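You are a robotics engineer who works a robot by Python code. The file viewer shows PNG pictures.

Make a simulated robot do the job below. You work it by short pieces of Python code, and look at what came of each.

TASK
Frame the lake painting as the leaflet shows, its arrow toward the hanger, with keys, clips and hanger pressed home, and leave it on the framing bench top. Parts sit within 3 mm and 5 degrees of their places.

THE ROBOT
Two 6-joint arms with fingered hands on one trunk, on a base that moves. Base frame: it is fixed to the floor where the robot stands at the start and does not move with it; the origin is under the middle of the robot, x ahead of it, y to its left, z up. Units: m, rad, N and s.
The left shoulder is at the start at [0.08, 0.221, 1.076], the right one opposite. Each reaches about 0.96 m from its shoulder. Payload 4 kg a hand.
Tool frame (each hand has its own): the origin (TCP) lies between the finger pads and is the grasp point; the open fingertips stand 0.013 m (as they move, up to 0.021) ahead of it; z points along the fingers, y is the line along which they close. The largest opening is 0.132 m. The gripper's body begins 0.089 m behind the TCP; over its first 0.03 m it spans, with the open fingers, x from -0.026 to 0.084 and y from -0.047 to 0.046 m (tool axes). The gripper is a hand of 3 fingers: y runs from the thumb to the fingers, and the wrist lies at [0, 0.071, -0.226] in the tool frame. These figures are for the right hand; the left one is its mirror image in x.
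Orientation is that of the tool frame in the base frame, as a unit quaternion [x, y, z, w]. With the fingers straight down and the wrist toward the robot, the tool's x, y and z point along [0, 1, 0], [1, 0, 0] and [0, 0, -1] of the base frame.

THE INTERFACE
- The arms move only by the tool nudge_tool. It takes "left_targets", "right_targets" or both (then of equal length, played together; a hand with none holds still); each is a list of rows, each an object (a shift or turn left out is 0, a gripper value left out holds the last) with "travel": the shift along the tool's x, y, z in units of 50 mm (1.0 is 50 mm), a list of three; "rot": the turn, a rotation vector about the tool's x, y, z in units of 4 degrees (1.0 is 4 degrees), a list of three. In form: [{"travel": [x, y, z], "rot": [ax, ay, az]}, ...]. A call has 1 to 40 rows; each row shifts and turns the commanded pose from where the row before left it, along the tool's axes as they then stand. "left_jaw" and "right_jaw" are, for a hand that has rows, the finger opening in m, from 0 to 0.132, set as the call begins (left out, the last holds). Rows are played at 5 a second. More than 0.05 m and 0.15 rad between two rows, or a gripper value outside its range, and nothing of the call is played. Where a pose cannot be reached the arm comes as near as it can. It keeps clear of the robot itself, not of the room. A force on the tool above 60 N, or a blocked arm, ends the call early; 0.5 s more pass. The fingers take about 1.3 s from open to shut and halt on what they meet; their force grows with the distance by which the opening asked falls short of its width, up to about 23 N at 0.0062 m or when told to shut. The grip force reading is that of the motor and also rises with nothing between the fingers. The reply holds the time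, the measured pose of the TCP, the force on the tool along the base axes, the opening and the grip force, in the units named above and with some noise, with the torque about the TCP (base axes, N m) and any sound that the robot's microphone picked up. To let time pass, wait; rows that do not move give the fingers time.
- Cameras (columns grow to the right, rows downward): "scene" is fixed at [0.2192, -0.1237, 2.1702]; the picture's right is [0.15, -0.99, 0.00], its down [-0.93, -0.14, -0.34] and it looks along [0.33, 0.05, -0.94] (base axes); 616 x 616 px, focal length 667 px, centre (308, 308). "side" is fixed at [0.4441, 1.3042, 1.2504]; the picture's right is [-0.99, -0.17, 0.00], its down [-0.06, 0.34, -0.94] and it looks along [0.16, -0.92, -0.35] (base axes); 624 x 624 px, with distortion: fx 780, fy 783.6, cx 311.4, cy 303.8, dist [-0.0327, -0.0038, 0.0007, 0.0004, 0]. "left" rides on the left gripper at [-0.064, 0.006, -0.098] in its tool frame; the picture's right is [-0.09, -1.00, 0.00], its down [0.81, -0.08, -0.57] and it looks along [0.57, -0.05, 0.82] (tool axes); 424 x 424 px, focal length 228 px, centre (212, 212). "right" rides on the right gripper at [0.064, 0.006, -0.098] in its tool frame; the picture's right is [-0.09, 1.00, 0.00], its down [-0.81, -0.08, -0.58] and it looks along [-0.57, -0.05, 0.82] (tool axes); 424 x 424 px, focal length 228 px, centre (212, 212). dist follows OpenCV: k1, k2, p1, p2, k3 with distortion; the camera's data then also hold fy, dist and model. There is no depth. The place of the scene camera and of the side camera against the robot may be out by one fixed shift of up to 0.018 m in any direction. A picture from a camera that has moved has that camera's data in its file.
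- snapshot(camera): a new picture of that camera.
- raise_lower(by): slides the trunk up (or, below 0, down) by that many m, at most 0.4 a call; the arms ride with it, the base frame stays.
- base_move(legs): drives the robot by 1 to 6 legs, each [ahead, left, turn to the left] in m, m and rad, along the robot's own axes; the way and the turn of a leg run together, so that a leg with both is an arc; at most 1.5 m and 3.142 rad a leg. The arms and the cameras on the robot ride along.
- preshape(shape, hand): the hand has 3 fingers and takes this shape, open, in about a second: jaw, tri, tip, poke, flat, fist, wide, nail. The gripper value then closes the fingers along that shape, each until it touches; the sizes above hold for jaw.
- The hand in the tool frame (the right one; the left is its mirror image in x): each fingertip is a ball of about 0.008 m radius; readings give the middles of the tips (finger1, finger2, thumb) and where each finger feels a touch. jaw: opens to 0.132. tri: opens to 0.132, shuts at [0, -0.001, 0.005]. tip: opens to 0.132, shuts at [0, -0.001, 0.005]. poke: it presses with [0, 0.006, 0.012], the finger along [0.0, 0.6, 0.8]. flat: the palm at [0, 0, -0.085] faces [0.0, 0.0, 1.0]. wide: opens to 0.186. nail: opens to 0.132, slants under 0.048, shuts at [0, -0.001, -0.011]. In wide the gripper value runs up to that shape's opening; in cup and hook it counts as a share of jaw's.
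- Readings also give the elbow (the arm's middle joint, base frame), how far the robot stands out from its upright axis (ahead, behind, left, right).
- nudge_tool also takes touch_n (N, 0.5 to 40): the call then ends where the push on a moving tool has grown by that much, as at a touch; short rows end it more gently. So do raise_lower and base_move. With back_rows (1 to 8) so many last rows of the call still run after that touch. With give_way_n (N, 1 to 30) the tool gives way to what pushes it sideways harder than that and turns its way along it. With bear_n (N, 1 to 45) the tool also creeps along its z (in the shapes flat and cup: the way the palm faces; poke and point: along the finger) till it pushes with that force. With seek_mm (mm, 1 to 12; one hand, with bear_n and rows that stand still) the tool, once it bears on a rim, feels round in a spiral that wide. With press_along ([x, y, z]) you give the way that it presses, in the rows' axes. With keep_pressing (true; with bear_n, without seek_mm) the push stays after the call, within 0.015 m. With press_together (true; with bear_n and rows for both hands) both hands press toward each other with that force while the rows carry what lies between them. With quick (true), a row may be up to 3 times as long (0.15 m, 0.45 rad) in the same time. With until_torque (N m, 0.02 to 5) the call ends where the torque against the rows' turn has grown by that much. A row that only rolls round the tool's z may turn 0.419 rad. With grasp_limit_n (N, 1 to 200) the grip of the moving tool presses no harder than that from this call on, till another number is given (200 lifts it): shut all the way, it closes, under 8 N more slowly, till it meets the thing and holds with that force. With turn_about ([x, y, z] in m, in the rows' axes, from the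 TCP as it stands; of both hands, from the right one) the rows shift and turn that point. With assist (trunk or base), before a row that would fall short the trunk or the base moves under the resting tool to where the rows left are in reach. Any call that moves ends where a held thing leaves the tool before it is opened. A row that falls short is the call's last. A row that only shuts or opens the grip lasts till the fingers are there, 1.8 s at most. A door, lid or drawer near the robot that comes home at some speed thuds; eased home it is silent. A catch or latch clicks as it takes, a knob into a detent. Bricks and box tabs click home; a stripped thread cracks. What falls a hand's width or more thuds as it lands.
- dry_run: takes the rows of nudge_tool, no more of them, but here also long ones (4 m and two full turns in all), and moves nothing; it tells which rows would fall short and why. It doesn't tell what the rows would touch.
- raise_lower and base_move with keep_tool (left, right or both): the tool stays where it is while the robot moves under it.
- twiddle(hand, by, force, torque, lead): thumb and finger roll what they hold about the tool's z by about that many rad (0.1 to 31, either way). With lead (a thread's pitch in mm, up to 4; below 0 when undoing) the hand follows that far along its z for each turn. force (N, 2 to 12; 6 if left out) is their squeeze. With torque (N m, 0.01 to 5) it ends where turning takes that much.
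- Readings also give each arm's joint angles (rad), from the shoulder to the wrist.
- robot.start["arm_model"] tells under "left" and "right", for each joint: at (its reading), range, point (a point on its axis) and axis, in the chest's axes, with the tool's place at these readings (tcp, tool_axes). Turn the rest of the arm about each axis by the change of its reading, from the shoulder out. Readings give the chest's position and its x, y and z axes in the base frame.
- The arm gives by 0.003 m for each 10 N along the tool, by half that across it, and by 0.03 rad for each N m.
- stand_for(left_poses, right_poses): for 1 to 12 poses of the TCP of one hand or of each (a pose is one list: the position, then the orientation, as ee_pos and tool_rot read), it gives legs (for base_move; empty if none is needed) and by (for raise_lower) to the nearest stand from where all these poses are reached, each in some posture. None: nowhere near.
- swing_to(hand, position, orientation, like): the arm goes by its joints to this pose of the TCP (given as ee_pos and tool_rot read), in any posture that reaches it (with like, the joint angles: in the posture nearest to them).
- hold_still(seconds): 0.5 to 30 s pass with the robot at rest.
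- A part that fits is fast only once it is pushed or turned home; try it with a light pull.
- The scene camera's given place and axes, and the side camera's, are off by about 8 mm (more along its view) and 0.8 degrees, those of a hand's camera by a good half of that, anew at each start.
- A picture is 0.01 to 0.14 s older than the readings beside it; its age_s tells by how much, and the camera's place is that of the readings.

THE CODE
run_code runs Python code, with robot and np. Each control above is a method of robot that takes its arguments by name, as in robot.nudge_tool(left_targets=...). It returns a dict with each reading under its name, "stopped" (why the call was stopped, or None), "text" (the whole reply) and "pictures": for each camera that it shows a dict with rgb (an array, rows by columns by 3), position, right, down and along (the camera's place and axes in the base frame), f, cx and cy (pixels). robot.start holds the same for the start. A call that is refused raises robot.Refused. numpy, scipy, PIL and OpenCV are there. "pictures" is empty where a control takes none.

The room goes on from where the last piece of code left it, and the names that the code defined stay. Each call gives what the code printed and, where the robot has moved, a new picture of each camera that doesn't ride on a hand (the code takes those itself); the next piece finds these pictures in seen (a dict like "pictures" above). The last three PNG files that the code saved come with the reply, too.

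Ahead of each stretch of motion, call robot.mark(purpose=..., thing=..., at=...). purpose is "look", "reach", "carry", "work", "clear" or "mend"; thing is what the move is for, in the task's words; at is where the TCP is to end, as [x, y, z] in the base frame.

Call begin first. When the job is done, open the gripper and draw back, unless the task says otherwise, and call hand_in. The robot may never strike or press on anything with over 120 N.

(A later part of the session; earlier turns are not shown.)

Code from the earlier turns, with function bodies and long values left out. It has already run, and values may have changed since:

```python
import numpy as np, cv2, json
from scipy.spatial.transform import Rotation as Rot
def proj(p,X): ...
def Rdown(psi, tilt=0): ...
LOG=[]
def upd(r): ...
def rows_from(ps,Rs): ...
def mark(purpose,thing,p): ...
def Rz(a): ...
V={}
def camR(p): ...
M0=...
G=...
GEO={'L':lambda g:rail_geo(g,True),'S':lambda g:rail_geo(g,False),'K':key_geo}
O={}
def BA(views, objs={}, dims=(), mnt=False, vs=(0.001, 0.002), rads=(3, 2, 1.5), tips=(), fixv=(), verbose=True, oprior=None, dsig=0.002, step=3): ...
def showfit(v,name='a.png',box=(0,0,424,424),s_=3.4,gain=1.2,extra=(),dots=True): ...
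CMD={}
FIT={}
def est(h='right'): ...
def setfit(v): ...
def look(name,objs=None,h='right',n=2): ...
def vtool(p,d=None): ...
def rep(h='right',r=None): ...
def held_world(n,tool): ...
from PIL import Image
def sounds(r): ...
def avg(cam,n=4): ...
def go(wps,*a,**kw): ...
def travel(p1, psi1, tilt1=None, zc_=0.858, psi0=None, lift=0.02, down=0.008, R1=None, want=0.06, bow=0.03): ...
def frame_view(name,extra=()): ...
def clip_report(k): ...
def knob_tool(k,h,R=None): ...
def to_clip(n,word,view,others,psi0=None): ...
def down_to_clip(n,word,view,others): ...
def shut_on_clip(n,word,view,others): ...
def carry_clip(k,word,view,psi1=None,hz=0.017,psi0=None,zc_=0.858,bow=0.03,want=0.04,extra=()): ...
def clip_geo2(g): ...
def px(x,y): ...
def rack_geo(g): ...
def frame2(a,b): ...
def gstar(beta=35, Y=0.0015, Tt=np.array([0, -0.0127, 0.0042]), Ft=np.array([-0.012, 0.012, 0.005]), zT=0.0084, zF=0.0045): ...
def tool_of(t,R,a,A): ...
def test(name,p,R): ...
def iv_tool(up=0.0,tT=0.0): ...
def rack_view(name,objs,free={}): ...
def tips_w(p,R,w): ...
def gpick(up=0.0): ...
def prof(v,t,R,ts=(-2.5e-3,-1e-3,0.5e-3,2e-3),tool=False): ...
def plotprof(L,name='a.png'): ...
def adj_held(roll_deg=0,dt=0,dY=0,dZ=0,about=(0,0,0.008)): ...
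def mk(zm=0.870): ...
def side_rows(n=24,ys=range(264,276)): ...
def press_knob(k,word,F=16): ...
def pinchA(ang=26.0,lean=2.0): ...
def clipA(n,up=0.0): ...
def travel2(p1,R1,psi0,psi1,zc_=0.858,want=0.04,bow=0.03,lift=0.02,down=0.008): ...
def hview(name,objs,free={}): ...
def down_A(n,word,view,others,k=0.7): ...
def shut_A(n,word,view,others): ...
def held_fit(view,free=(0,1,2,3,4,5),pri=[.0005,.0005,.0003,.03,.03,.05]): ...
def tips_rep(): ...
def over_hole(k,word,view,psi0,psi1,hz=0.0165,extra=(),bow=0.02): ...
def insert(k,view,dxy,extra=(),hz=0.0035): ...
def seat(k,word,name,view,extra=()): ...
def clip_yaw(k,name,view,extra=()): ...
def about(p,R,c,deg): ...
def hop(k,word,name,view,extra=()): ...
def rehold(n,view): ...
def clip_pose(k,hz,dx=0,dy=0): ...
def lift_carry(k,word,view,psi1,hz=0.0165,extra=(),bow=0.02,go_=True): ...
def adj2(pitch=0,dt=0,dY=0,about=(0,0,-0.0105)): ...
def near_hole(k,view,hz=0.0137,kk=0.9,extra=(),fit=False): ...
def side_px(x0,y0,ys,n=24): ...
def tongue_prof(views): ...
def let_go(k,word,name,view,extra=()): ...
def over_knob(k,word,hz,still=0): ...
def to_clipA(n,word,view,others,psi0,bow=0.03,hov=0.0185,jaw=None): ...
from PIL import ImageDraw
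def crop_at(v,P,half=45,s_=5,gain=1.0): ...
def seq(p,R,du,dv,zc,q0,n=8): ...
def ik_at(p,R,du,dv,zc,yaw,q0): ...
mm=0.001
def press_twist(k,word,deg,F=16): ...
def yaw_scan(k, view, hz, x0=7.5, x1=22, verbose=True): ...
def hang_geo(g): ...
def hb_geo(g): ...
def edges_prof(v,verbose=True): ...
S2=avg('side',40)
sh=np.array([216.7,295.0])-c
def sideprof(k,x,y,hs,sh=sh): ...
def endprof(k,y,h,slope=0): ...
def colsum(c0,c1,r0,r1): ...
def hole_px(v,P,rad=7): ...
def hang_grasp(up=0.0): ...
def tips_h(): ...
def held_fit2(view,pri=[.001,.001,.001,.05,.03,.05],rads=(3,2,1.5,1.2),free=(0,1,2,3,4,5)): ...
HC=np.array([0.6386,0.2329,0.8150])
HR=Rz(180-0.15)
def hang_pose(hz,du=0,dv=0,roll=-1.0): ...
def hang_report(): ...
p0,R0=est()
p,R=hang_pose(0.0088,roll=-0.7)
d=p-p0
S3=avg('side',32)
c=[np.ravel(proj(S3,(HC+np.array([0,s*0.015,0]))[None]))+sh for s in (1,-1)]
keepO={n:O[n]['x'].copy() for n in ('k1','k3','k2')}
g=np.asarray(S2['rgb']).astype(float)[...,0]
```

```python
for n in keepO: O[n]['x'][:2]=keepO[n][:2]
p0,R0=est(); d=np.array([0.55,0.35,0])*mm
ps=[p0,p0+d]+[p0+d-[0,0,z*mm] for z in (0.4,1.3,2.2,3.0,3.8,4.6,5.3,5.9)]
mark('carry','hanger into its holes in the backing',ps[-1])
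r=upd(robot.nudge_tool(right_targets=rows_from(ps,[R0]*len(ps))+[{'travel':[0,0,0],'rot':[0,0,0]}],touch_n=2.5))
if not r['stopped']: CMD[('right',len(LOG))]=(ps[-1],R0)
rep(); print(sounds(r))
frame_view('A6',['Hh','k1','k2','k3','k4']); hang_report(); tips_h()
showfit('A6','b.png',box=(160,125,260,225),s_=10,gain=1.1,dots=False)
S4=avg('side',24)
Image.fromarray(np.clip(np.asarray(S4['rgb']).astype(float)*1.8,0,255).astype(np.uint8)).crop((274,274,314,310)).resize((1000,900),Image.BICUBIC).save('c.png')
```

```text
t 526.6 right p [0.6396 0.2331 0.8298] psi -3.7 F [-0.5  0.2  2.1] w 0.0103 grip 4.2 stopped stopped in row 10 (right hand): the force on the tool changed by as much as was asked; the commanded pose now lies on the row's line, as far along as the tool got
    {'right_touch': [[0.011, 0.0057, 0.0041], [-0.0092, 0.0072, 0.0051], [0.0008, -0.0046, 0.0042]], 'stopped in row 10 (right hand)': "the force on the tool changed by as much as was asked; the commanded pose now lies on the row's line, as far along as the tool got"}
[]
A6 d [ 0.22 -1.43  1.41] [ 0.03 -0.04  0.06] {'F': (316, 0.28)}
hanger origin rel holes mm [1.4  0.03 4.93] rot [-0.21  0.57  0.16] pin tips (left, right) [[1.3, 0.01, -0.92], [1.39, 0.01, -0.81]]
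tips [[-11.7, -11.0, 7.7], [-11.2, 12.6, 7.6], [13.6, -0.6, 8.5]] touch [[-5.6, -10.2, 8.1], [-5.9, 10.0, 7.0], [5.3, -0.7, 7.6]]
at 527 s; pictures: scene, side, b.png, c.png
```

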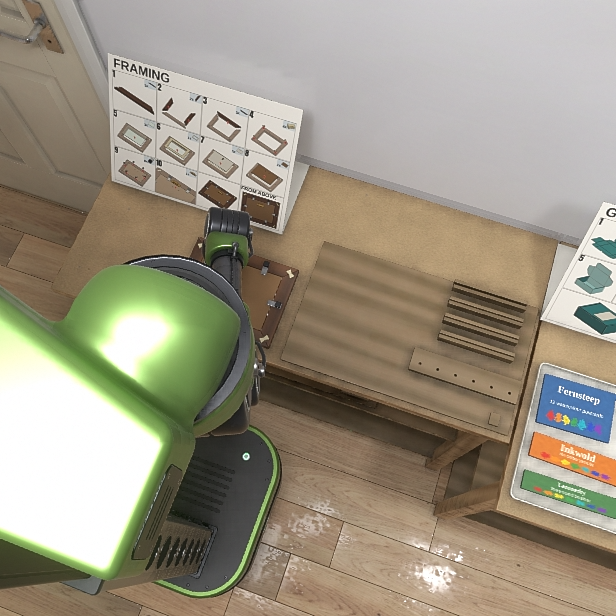

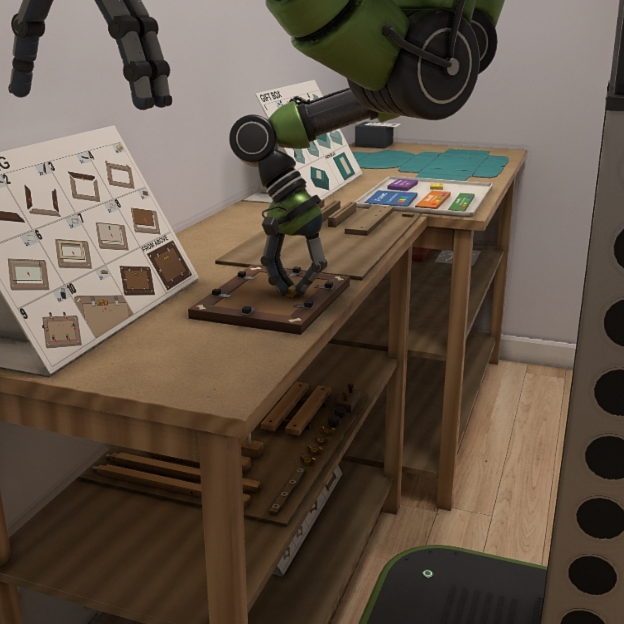

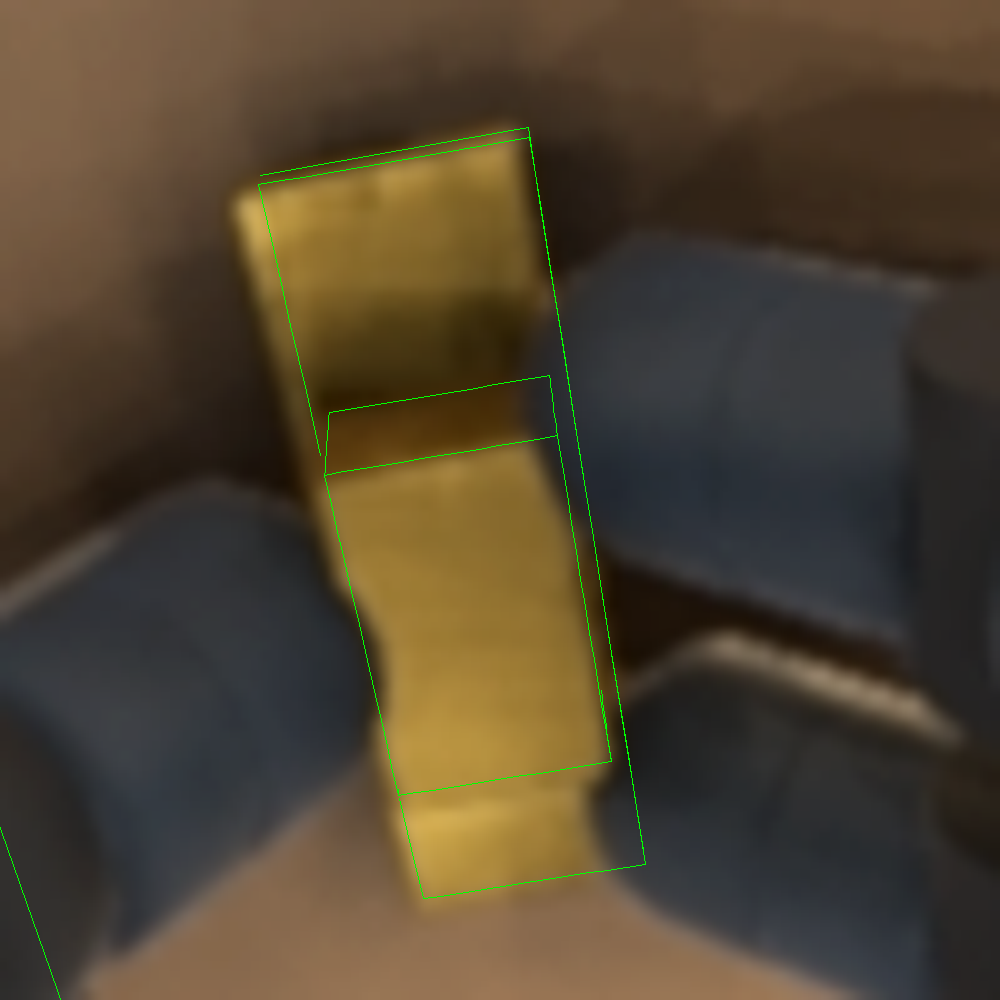

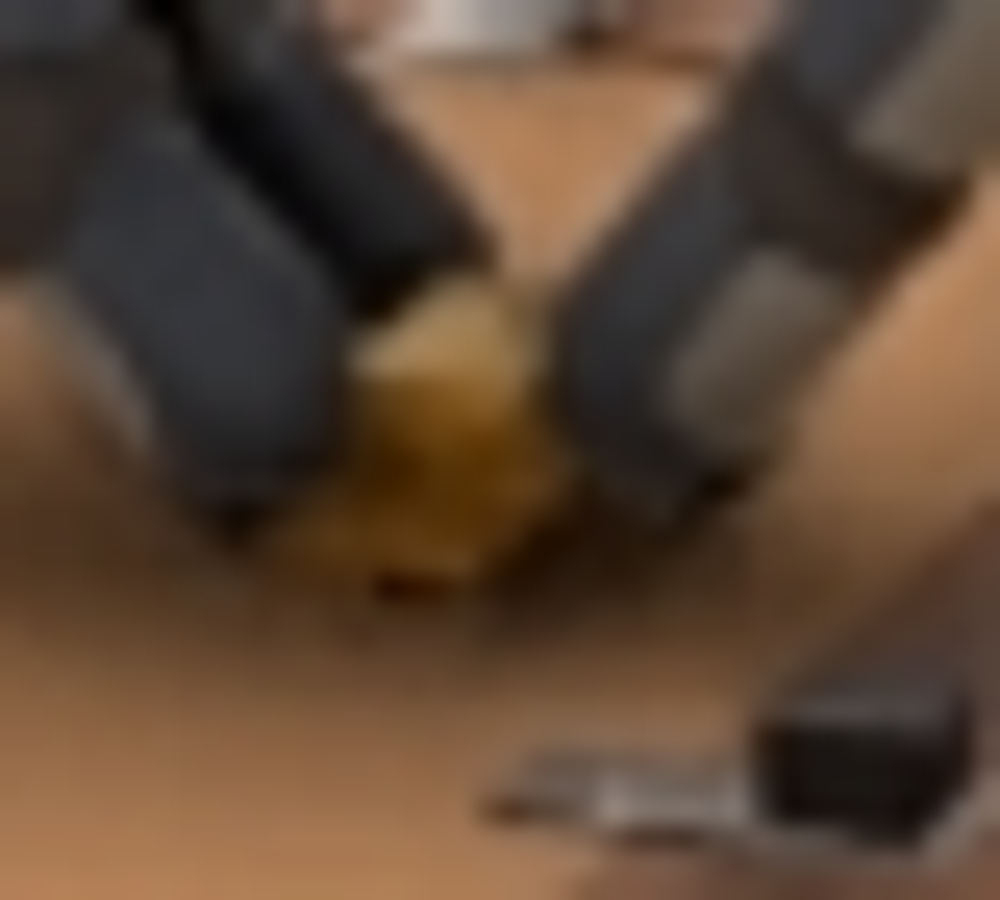

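```python
HH1=(O['Hh']['x'].copy(),O['Hh']['R0'].copy())
held_fit2('A6',pri=[.0005,.001,.0007,.05,.02,.05]); hang_report(); tips_h()
showfit('A6','b.png',box=(160,125,260,225),s_=10,gain=1.1,dots=True)
O['Hh']['x'],O['Hh']['R0']=HH1[0].copy(),HH1[1].copy()
print(V['l0'].keys())
Sx=avg('scene',16)
a=Image.fromarray(np.asarray(V['l0']['rgb']).astype(np.uint8)).resize((848,848),Image.BICUBIC)
b=Image.fromarray(np.clip(np.asarray(S4['rgb']).astype(float)*1.4,0,255).astype(np.uint8)).crop((65,280,145,345)).resize((800,650),Image.BICUBIC)
M=Image.new('RGB',(1648,848)); M.paste(a,(0,0)); M.paste(b,(848,0)); M.save('a.png')
```

```text
Hh [ 0.6  -0.14 11.06] [ 2.73  0.36 -1.16] +- [ 0.26  0.08  0.46 26.18  6.32  3.31]
A6 d [ 0.22 -1.43  1.41] [ 0.03 -0.04  0.06] {'Hh': (100, 0.14)}
in-hand change [ 0.2  -0.59 -0.89  2.73  0.36 -1.16]
in hand [ 0.6  -0.14 11.06] [-0.06 -4.71  4.78]
hanger origin rel holes mm [0.8  0.26 5.81] rot [0.32 3.26 1.35] pin tips (left, right) [[0.12, 0.29, 0.11], [0.82, 0.3, -0.08]]
tips [[-12.2, -10.6, 7.3], [-11.2, 13.0, 7.4], [13.4, -0.7, 7.0]] touch [[-6.1, -9.9, 7.4], [-6.0, 10.3, 6.5], [5.0, -0.6, 6.5]]
dict_keys(['position', 'right', 'down', 'along', 'f', 'cx', 'cy', 'age_s', 'rgb', 'tp', 'tR', 'tips', 'h', 'w', 'shape'])
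at 527 s; pictures: b.png, a.png
```

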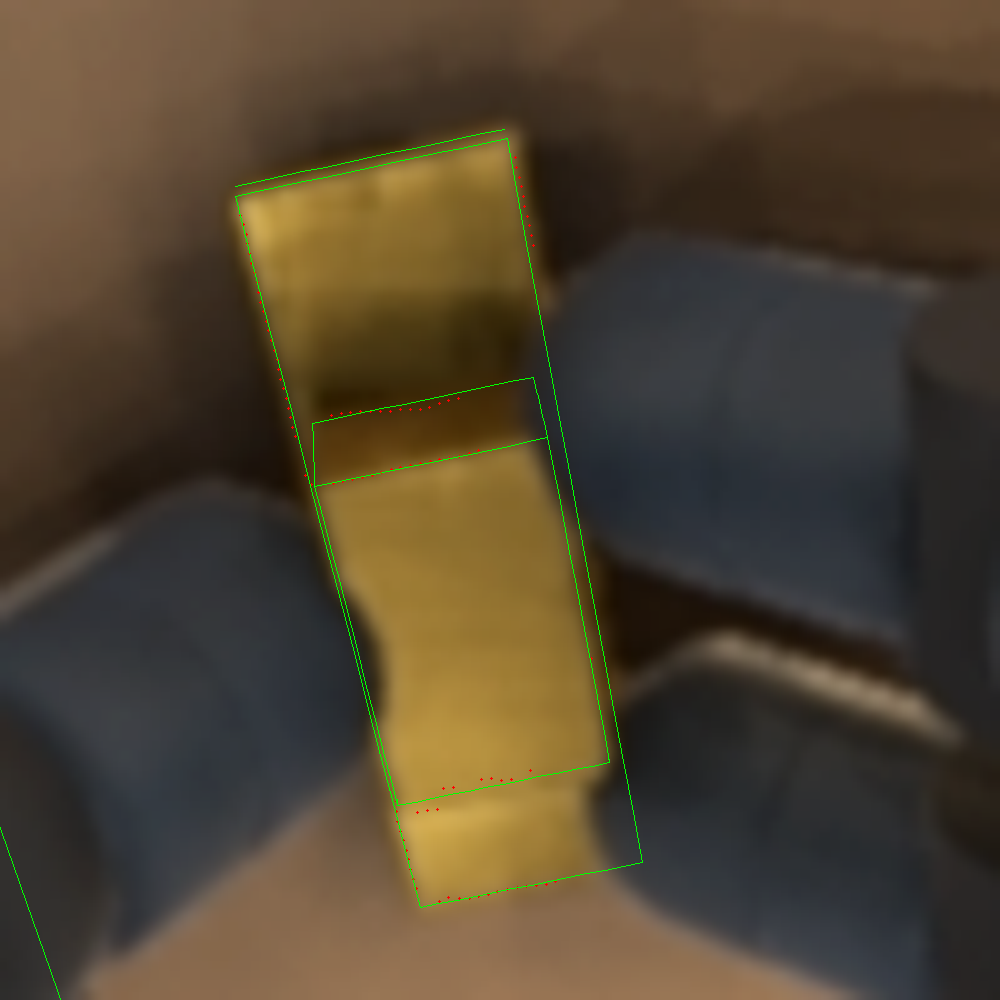

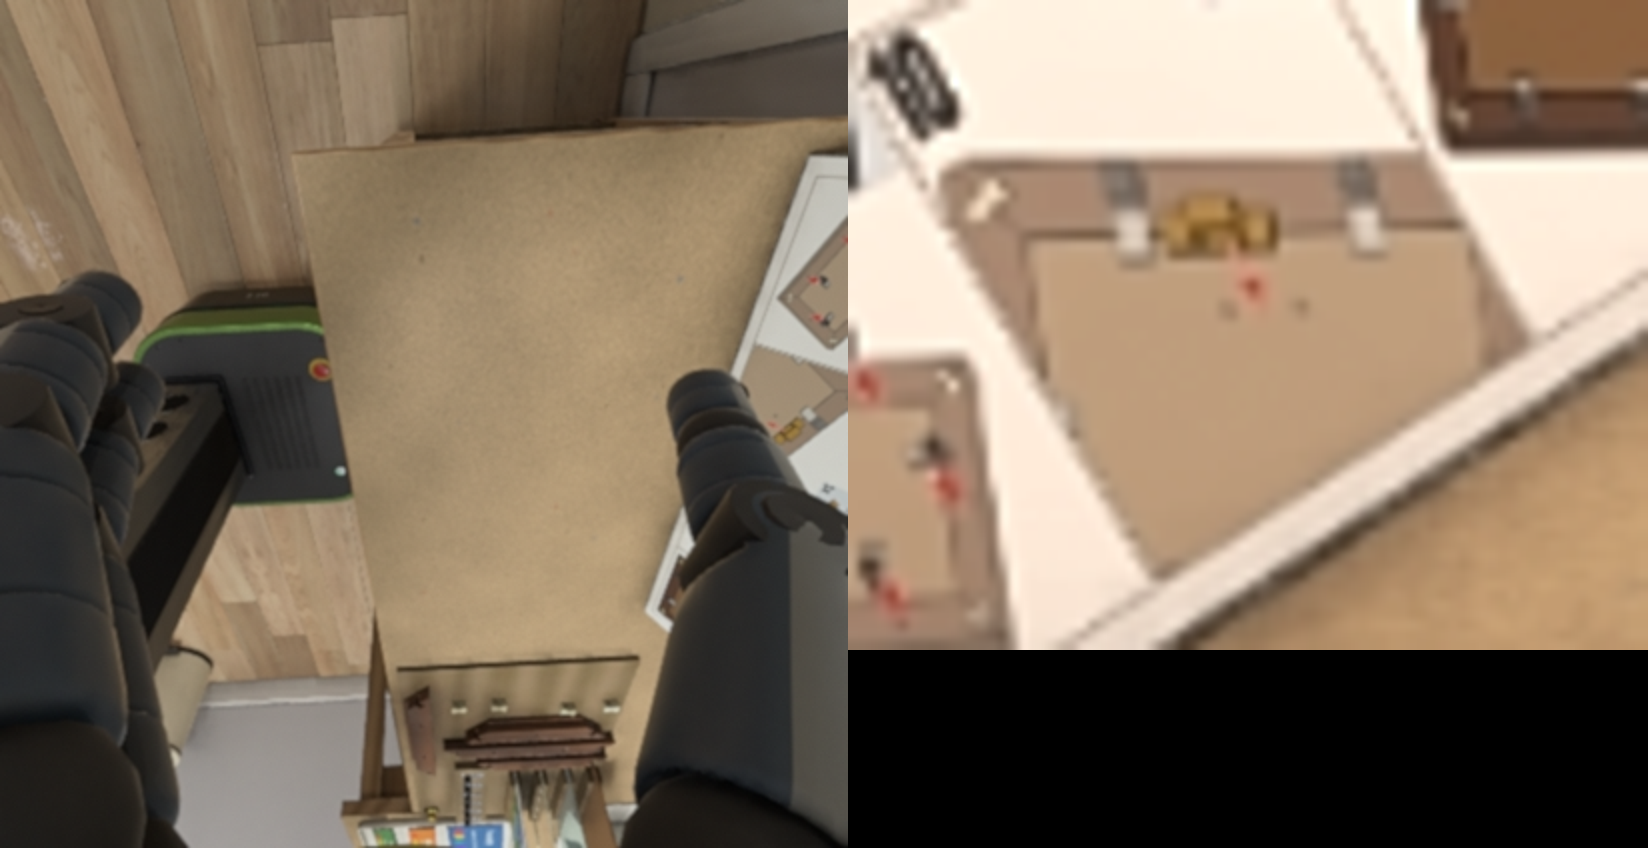

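```python
p0,R0=est(); c0=np.array([-0.45,0.1,1.25])*mm; Rr=Rz(-0.6)@R0
ps=[p0,p0+c0*[0.6,1,0.7],p0+c0]; Rs=[R0,Rz(-0.3)@R0,Rr]
for i in range(13):
    a=np.radians(90+i*33); rr=min(1.0,0.55+0.25*i)
    ps.append(p0+c0+np.array([np.cos(a)*rr*1.05,np.sin(a)*rr*0.9,0])*mm); Rs.append(Rr)
for z in (0,-0.6,-1.2,-1.6): ps.append(p0+c0+[0,0,z*mm]); Rs.append(Rr)
mark('work','feel the hanger pins into their holes',ps[-1])
r=upd(robot.nudge_tool(right_targets=rows_from(ps,Rs)+[{'travel':[0,0,0],'rot':[0,0,0]}]*2,touch_n=5)); rep(); print(sounds(r))
frame_view('A7',['Hh','k1','k2','k3','k4']); hang_report()
held_fit2('A7',pri=[.0005,.001,.0007,.05,.02,.05]); hang_report(); tips_h()
showfit('A7','b.png',box=(160,125,260,225),s_=10,gain=1.1,dots=True)
O['Hh']['x'],O['Hh']['R0']=HH1[0].copy(),HH1[1].copy()
S5=avg('side',24)
Image.fromarray(np.clip(np.asarray(S5['rgb']).astype(float)*1.8,0,255).astype(np.uint8)).crop((274,274,314,310)).resize((1000,900),Image.BICUBIC).save('c.png')
```

```text
t 530.9 right p [0.6397 0.2334 0.83  ] psi -4.1 F [ 0.1 -0.2  1. ] w 0.0101 grip 3.2 stopped None
    {'right_touch': [[0.0109, 0.0051, 0.0039], [-0.0078, 0.0066, 0.0049], [0.0013, -0.0058, 0.0029]]}
[]
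A7 d [ 0.03 -0.53  1.45] [ 0.03 -0.03  0.07] {'F': (318, 0.29)}
hanger origin rel holes mm [1.38 0.64 5.06] rot [-0.28  0.59 -0.36] pin tips (left, right) [[1.42, 0.61, -0.82], [1.23, 0.62, -0.67]]
Hh [ 0.53 -0.06 11.92] [ 0.01 -0.03 -2.06] +- [ 0.28  0.08  0.48 16.12  6.49  3.63]
A7 d [ 0.03 -0.53  1.45] [ 0.03 -0.03  0.07] {'Hh': (87, 0.07)}
in-hand change [ 0.13 -0.51 -0.03  0.01 -0.03 -2.06]
in hand [ 0.53 -0.06 11.92] [ 0.46 -2.    5.66]
hanger origin rel holes mm [0.89 0.81 5.07] rot [-0.37  0.6   1.7 ] pin tips (left, right) [[0.38, 0.77, -0.82], [1.27, 0.78, -0.63]]
tips [[-12.6, -10.4, 7.7], [-11.3, 13.2, 7.5], [13.6, -0.9, 8.2]] touch [[-5.9, -9.8, 8.3], [-5.6, 9.0, 7.2], [6.0, -1.3, 8.8]]
at 531 s; pictures: scene, side, b.png, c.png
```

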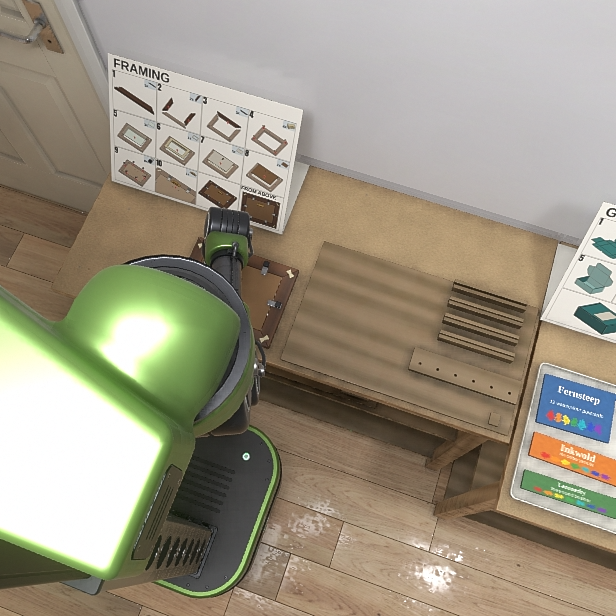

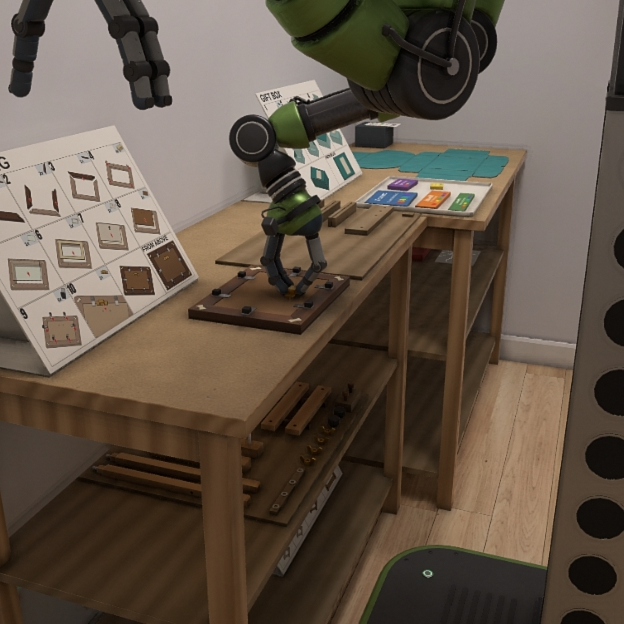

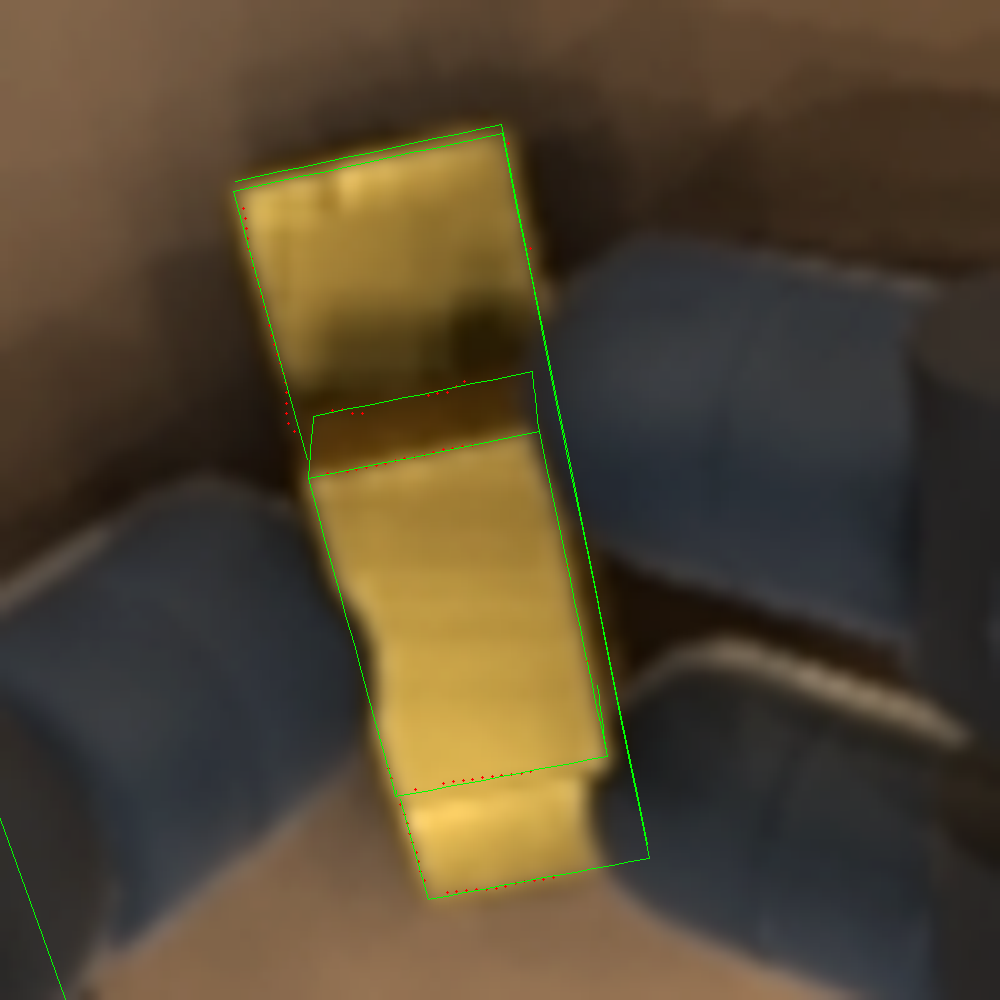

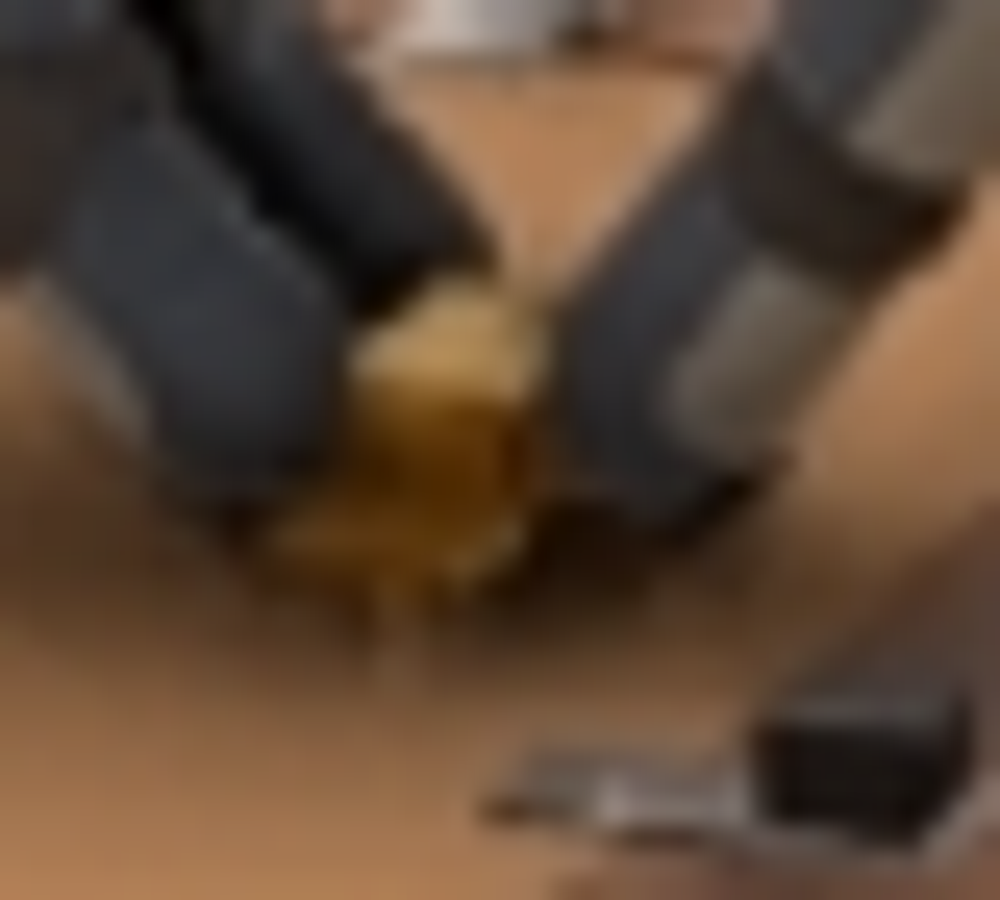

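```python
p0,R0=est(); Rr=Rz(-0.7)@R0
ps=[p0]+[p0+np.array(x)*mm for x in ([0,0,1.5],[0,-0.2,3.2],[0,-0.3,3.2],[0,-0.3,2.4])]; Rs=[R0,R0,Rr,Rr,Rr]
mark('mend','hanger off the rims of its holes',ps[-1])
r=upd(robot.nudge_tool(right_targets=rows_from(ps,Rs)+[{'travel':[0,0,0],'rot':[0,0,0]}]*2)); rep()
frame_view('A8',['Hh','k1','k2','k3','k4']); hang_report()
held_fit2('A8',pri=[.0005,.001,.0004,.02,.02,.05]); hang_report(); tips_h()
showfit('A8','b.png',box=(160,125,260,225),s_=10,gain=1.1,dots=True)
S6=avg('side',40)
def side_ov(S_,name,t=None,Rc=None,box=(278,280,306,304),s_=40):
    im_=Image.fromarray(np.clip(np.asarray(S_['rgb']).astype(float)*2.6,0,255).astype(np.uint8)).crop(box).resize(((box[2]-box[0])*s_,(box[3]-box[1])*s_),Image.BICUBIC); D=ImageDraw.Draw(im_)
    sh2=np.array([290.45,297.5])-np.ravel(proj(S_,(HC+[0,0.015,0])[None])); F_=lambda X:[tuple(x) for x in ((np.atleast_2d(proj(S_,X))+sh2+0.5-box[:2])*s_)]
    a=np.linspace(0,2*np.pi,25); c=np.c_[np.cos(a),np.sin(a),0*a]
    for s in (1,-1): D.line(F_(HC+[0,s*0.015,0]+c*0.0023),fill=(0,255,255))
    if t is not None:
        Vv,E,_=hang_geo(G); W=t+Vv@Rc.T
        for i,j in E: D.line(F_(W[[i,j]]),fill=(0,255,0))
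        D.line(F_(t+(np.array([0,-0.015,-0.0055])+c*0.002)@Rc.T),fill=(255,0,255))
    im_.save(name)
side_ov(S6,'c.png',*held_world('Hh',est()))
g=np.asarray(S6['rgb']).astype(float); q=g[...,0]+g[...,1]-2*g[...,2]; print(np.arange(284,297))
for y in range(293,300): print(y,np.round(g[y,284:297,0]).astype(int),np.round(q[y,284:297]).astype(int))
```

```text
t 532.2 right p [0.64   0.2334 0.833 ] psi -4.7 F [ 0.   0.2 -0.3] w 0.0101 grip 3.8 stopped None
    {'right_touch': [[0.0112, 0.0042, 0.0056], [-0.0073, 0.007, 0.0051], [0.0011, -0.006, 0.004]]}
A8 d [ 0.09 -2.06  0.53] [ 0.01 -0.01  0.08] {'F': (313, 0.21)}
hanger origin rel holes mm [ 1.14 -1.22  5.46] rot [-0.26  0.8  -0.87] pin tips (left, right) [[1.29, -1.25, -0.41], [0.83, -1.24, -0.27]]
Hh [ 0.69  0.08 12.13] [-0.24  0.31 -2.2 ] +- [ 0.21  0.07  0.35 14.35  5.55  3.69]
A8 d [ 0.09 -2.06  0.53] [ 0.01 -0.01  0.08] {'Hh': (84, 0.1)}
in-hand change [ 0.29 -0.37  0.18 -0.24  0.31 -2.2 ]
in hand [ 0.69  0.08 12.13] [ 0.14 -1.74  5.81]
hanger origin rel holes mm [ 0.8  -0.9   5.27] rot [-0.04  0.53  1.34] pin tips (left, right) [[0.4, -0.9, -0.54], [1.1, -0.9, -0.52]]
tips [[-12.5, -10.3, 7.8], [-11.1, 13.3, 7.8], [13.7, -0.9, 8.4]] touch [[-5.0, -10.0, 6.7], [-5.9, 8.7, 7.2], [6.3, -1.0, 7.9]]
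[284 285 286 287 288 289 290 291 292 293 294 295 296]
293 [15 23 27 31 33 36 38 42 45 44 43 44 33] [17 25 34 42 48 53 58 61 64 61 56 48 37]
294 [26 32 38 41 43 44 47 46 45 44 40 29 21] [28 38 45 52 58 61 63 63 63 58 49 39 29]
295 [37 41 45 47 49 51 51 50 50 42 28 18 18] [36 43 50 55 60 65 66 64 59 50 38 25 22]
296 [39 37 38 40 46 57 48 43 42 29 20 18 19] [36 42 45 49 55 63 63 58 50 38 29 23 21]
297 [40 36 33 32 39 51 46 30 28 23 22 22 23] [35 35 37 39 46 53 53 45 37 31 24 23 23]
298 [43 41 38 35 34 39 32 29 30 28 27 28 31] [35 35 33 35 38 43 41 36 32 28 26 26 27]
299 [47 46 46 42 40 47 52 49 40 36 36 38 41] [39 37 37 36 38 39 39 36 33 30 31 32 33]
at 532 s; pictures: scene, side, b.png, c.png
```

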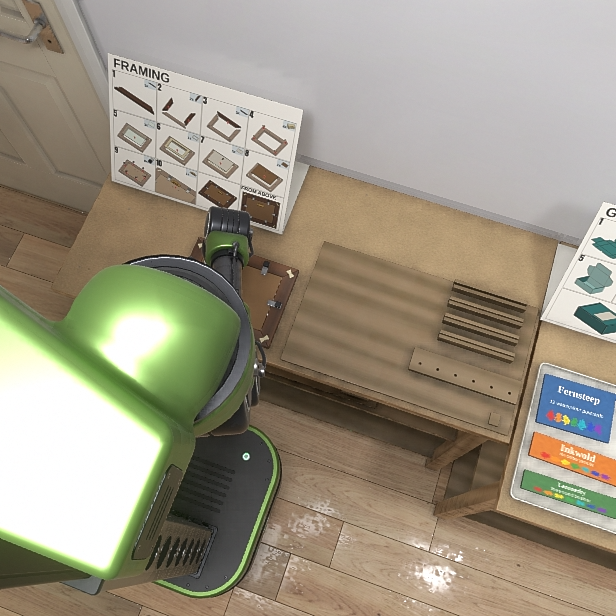

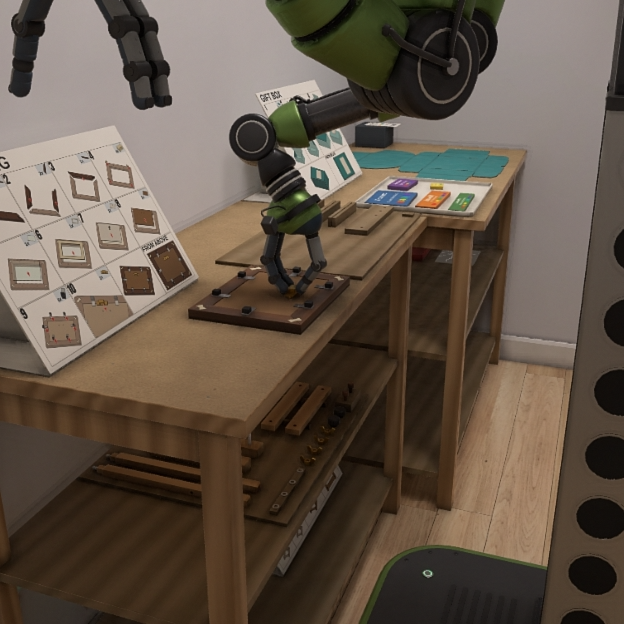

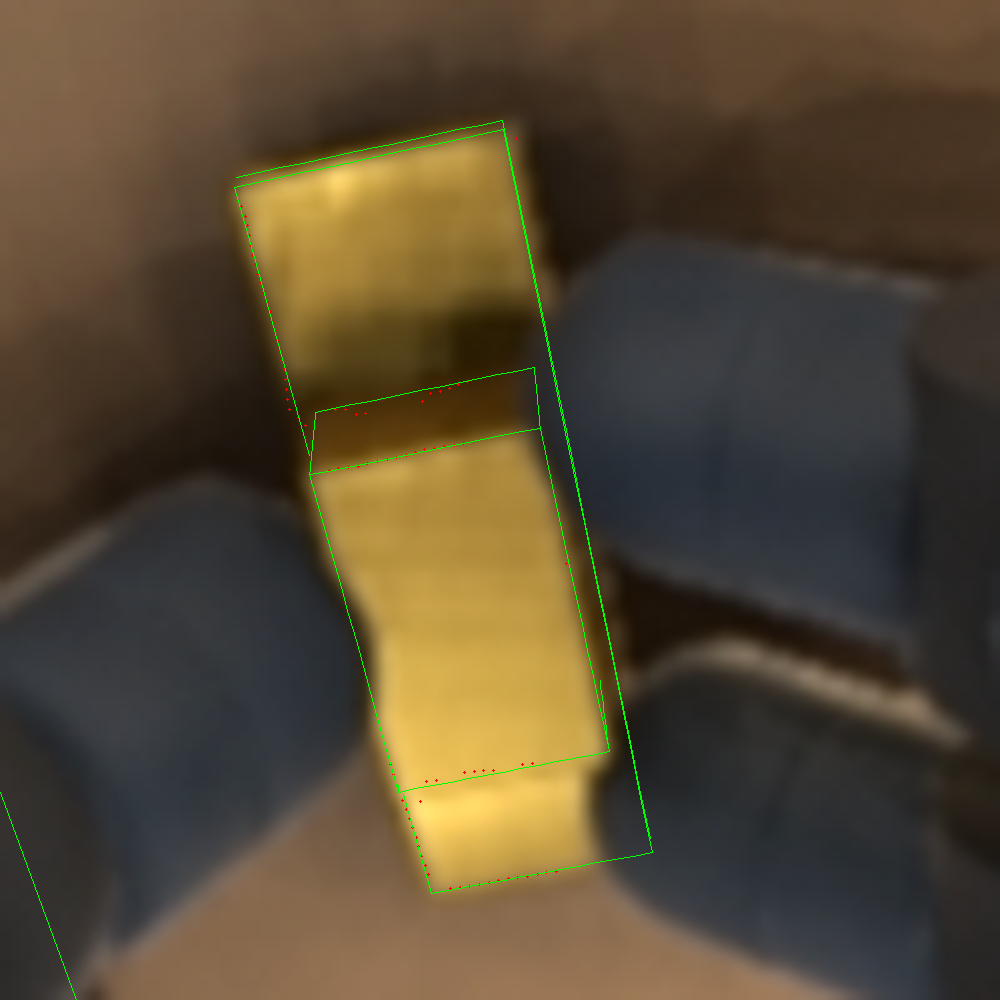

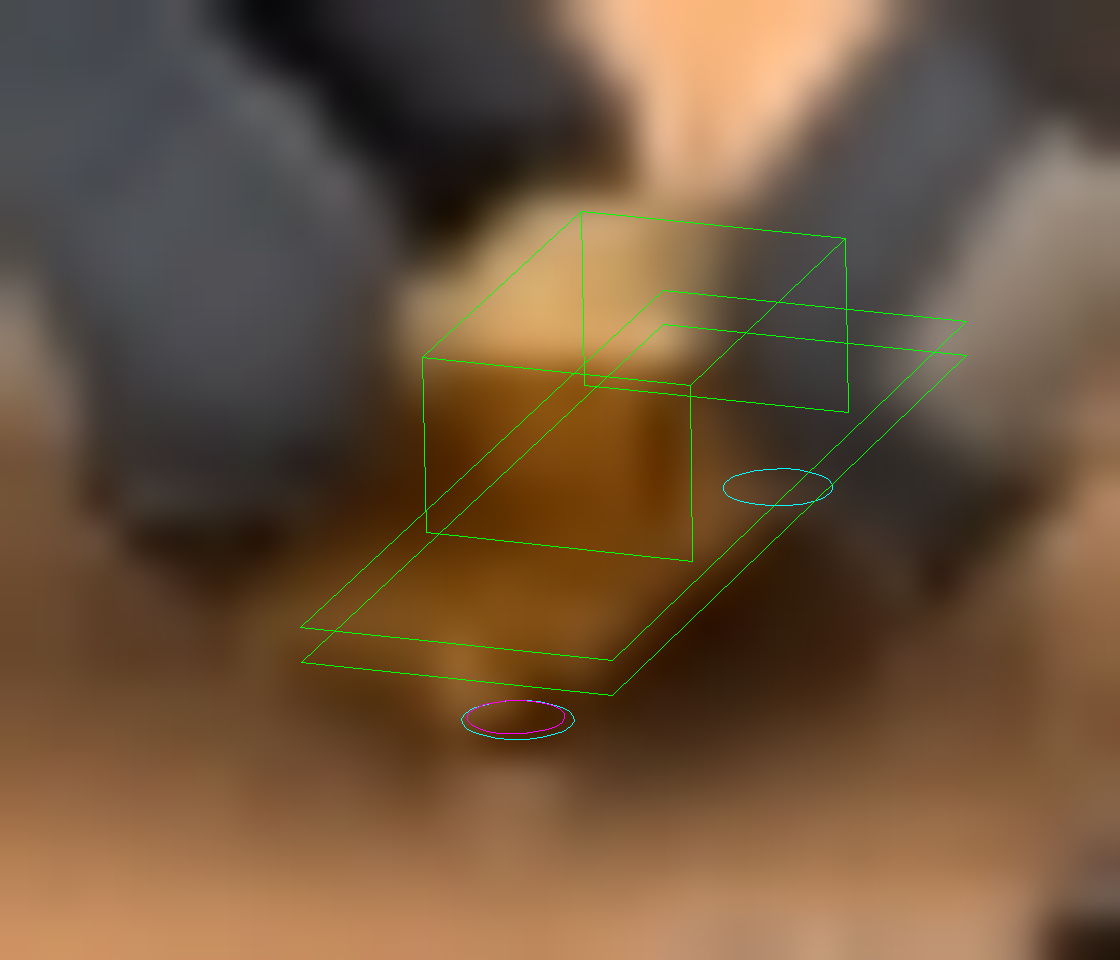

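```python
G['hrr']=0.0023; G['hsp']=0.015
def holes_geo(g):
    n=16; a=np.arange(n)*2*np.pi/n; c=np.c_[np.cos(a),np.sin(a),0*a]*g['hrr']
    Vv=np.vstack([c+[0,g['hsp'],0],c-[0,g['hsp'],0]]); E=[(i,(i+1)%n) for i in range(n)]+[(n+i,n+(i+1)%n) for i in range(n)]
    return Vv,E,[]
GEO['Hs']=holes_geo; O['hs']=dict(t='Hs',x=np.array([0.6386,0.2328,0.8150,0,0,-0.003]),z=None,held=False,R0=np.eye(3))
O['k1']['x'][2]=O['k3']['x'][2]
names={'y3':['k1','k2','k3','k4','hs'],'u5':['hs'],'u6':['hs'],'u8':['hs','k1'],'u9':['hs'],'A4':['k1','k2','k3','k4','k6'],'A5':['k1','k2','k3','k4','k6'],'A6':['k1','k2','k3','k4','k6'],'A7':['k1','k2','k3','k4','k6'],'A8':['k1','k2','k3','k4','k6'],'z3':['k1','k3','hs'],'z9':['k1','k3','hs'],'y13':['k3']}
names['u8']=['hs']
for v,o in names.items():
    V['J'+v]=dict(V[v]); V['J'+v]['d']=V[v]['d'].copy(); V['J'+v]['objs']=['F']+o; V['J'+v].pop('vs',None)
for v in ('A5','A6','A7','A8'): V['J'+v]['d'][:3]=[0.0001,-0.0002,0.0008]
jv=['J'+v for v in names]
BA(jv,{'k1':[0,1,5],'k2':[0,1,5],'k3':[0,1,5],'k4':[0,1,5],'k6':[0,1,5],'hs':[0,1,2,5]},dims=('hrr','hsp'),vs=(0.0015,0.0005),step=1.5,rads=(4,3,2,1.5))
for v in ('A4','A5','A6','A7','A8'):
    p=V['J'+v]; print(v,'fit',np.round(vtool(p)[0]*1000,2),'raw',np.round(p['tp']*1000,2),'cam',np.round((p['position']-camR(p)@M0['right'][1].T@M0['right'][0])*1000,2))
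showfit('JA8','a.png',s_=2.6,gain=1.0)
```

```text
{'hrr': '2.33+-0.02', 'hsp': '14.99+-0.03'}
k1 [594.23 183.86 817.05] [ 0.    0.   -0.12] +- [0.07 0.1  6.79]
k2 [675.36 126.74 817.05] [ 0.    0.   91.65] +- [ 0.17  0.21 13.55]
k3 [594.71 280.71 817.05] [0.   0.   1.53] +- [0.03 0.04 1.71]
k4 [756.55 183.01 817.05] [  0.     0.   182.27] +- [0.05 0.07 7.58]
k6 [756.43 279.98 817.05] [  0.     0.   180.23] +- [ 0.13  0.25 12.47]
hs [638.6  232.84 814.89] [ 0.    0.   -0.32] +- [0.04 0.06 0.1  2.01]
Jy3 d [-0.38  1.28  1.09] [-0.02 -0.01  0.02] {'F': (468, 0.2), 'k1': (76, 0.38), 'k2': (34, 0.09), 'k3': (109, 0.19), 'k4': (15, 0.24), 'hs': (32, 0.12)}
Ju5 d [-1.43  0.95  0.86] [-0.01  0.    0.02] {'F': (177, 0.17), 'hs': (32, 0.09)}
Ju6 d [ 0.17  0.28 -0.57] [-0.01  0.01  0.03] {'F': (173, 0.21), 'hs': (32, 0.09)}
Ju8 d [ 0.36 -0.09 -1.69] [-0.    0.01 -0.03] {'F': (246, 0.17), 'hs': (32, 0.23)}
Ju9 d [ 0.42  0.19 -0.84] [-0.01  0.01 -0.01] {'F': (239, 0.12), 'hs': (32, 0.22)}
JA4 d [-1.31  0.32  1.88] [ 0.04 -0.02  0.08] {'F': (319, 0.27), 'k1': (25, 0.27), 'k3': (77, 0.31), 'k4': (8, 0.26), 'k6': (19, 0.09)}
JA5 d [ 0.21 -0.09  0.73] [-0.02 -0.03  0.07] {'F': (321, 0.33), 'k1': (24, 0.2), 'k3': (82, 0.31), 'k4': (65, 0.19), 'k6': (15, 0.1)}
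JA6 d [ 0.22 -0.81  1.48] [-0.01 -0.02  0.04] {'F': (325, 0.33), 'k1': (13, 0.3), 'k3': (87, 0.27), 'k4': (67, 0.14), 'k6': (12, 0.1)}
JA7 d [ 0.03 -0.01  1.5 ] [ 0.   -0.01  0.06] {'F': (326, 0.33), 'k1': (16, 0.23), 'k3': (84, 0.3), 'k4': (65, 0.15), 'k6': (12, 0.12)}
JA8 d [ 0.63 -0.15  1.72] [-0.01 -0.04  0.05] {'F': (319, 0.34), 'k1': (19, 0.24), 'k3': (84, 0.29), 'k4': (67, 0.15), 'k6': (15, 0.1)}
Jz3 d [-1.12  1.64  0.42] [-0.01 -0.04  0.1 ] {'F': (587, 0.26), 'k1': (36, 0.49), 'k3': (32, 0.4), 'hs': (32, 0.24)}
Jz9 d [0.14 0.33 0.21] [-0.02 -0.03  0.05] {'F': (589, 0.22), 'k1': (39, 0.4), 'k3': (39, 0.39), 'hs': (32, 0.29)}
Jy13 d [-0.64  0.61  0.01] [-0.01 -0.01  0.04] {'F': (301, 0.21), 'k3': (52, 0.33)}
A4 fit [635.3  233.16 844.4 ] raw [635.93 233.87 843.9 ] cam [635.2  232.67 842.25]
A5 fit [637.55 232.22 836.28] raw [638.69 232.14 835.3 ] cam [636.69 231.78 835.28]
A6 fit [639.22 233.15 831.94] raw [639.62 233.12 829.8 ] cam [638.71 234.36 830.77]
A7 fit [639.21 233.69 832.04] raw [639.67 233.44 830.  ] cam [638.95 233.82 830.8 ]
A8 fit [639.54 233.22 833.58] raw [639.98 233.39 833.  ] cam [638.42 233.36 831.33]
at 532 s; pictures: a.png
```

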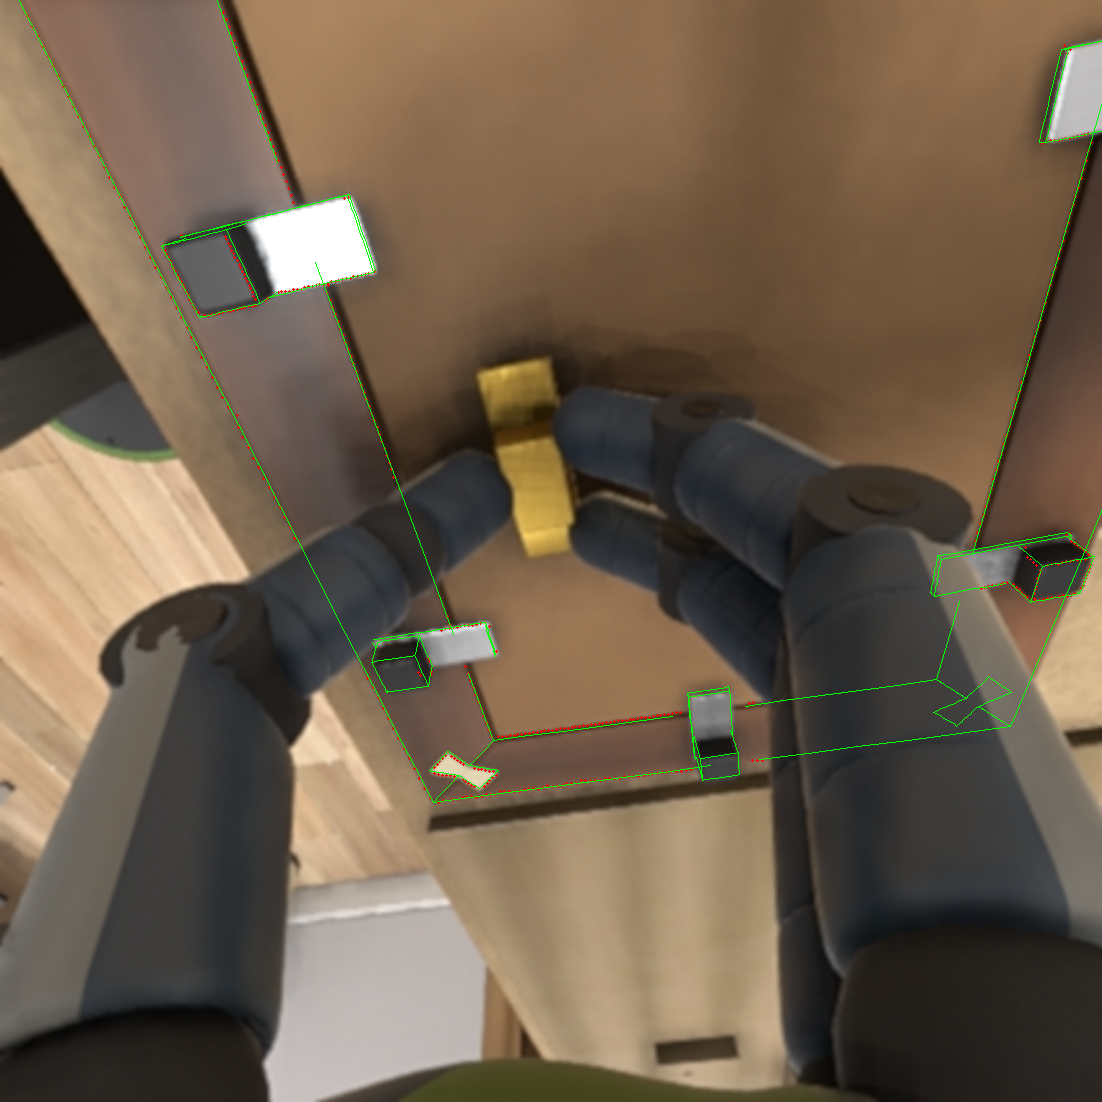

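```python
HC=O['hs']['x'][:3].copy(); HR=Rz(180+np.degrees(O['hs']['x'][5]))
LM=['F','k1','k2','k3','k4','k6']
def lm_view(name):
    look(name,LM,n=4); V[name]['tight']=True; V[name]['d']=np.array([0.0002,-0.0002,0.001,0,0,0])
    BA([name],{},vs=(0.0015,0.0005),step=1.5,rads=(4,3,2,1.5)); setfit(name); print('tool',np.round(vtool(V[name])[0]*1000,2),'raw',np.round(V[name]['tp']*1000,2))
FIT[('right',len(LOG))]=vtool(V['JA8']); hang_report()
p0,R0=est(); Rr=Rz(-1.1)@R0; d=np.array([-1.25,-0.4,0.2])*mm
mark('carry','hanger over its holes',p0+d)
r=upd(robot.nudge_tool(right_targets=rows_from([p0,p0+d],[R0,Rr])+[{'travel':[0,0,0],'rot':[0,0,0]}]*2)); rep()
lm_view('A9'); hang_report()
held_fit2('A9',pri=[.0003,.0005,.0002,.01,.01,.03]); hang_report(); tips_h()
showfit('A9','b.png',box=(160,125,260,225),s_=10,gain=1.1,dots=True)
S7=avg('side',40); side_ov(S7,'c.png',*held_world('Hh',est()))
```

```text
hanger origin rel holes mm [1.34 1.07 6.57] rot [-0.06  0.5   1.49] pin tips (left, right) [[0.9, 1.06, 0.75], [1.68, 1.06, 0.78]]
t 532.9 right p [0.6381 0.2332 0.8331] psi -6.0 F [-0.  -0.3 -0.4] w 0.0101 grip 3.3 stopped None
    {'right_touch': [[0.01, 0.0044, 0.0048], [-0.008, 0.0065, 0.0046], [0.0009, -0.0059, 0.0038]]}
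A9 d [-0.24  0.02  0.7 ] [ 0.01 -0.03  0.05] {'F': (314, 0.33), 'k1': (27, 0.27), 'k3': (84, 0.3), 'k4': (55, 0.12), 'k6': (13, 0.09)}
tool [637.89 232.66 833.37] raw [638.08 233.25 833.1 ]
hanger origin rel holes mm [-0.3   0.47  6.36] rot [-0.15  0.5   0.3 ] pin tips (left, right) [[-0.43, 0.46, 0.52], [-0.28, 0.46, 0.6]]
Hh [ 0.67  0.08 12.13] [-0.05 -0.08 -0.01] +- [0.11 0.06 0.18 9.01 4.44 3.52]
A9 d [-0.24  0.02  0.7 ] [ 0.01 -0.03  0.05] {'Hh': (83, 0.08)}
in-hand change [-0.02 -0.    0.   -0.05 -0.08 -0.01]
in hand [ 0.67  0.08 12.13] [ 0.23 -1.69  5.82]
hanger origin rel holes mm [-0.31  0.45  6.36] rot [-0.24  0.46  0.31] pin tips (left, right) [[-0.43, 0.43, 0.5], [-0.27, 0.43, 0.62]]
tips [[-12.5, -10.3, 7.8], [-11.1, 13.3, 7.7], [13.7, -0.9, 8.4]] touch [[-5.0, -8.8, 7.5], [-5.3, 9.3, 7.7], [6.2, -0.8, 8.2]]
at 533 s; pictures: scene, side, b.png, c.png
```

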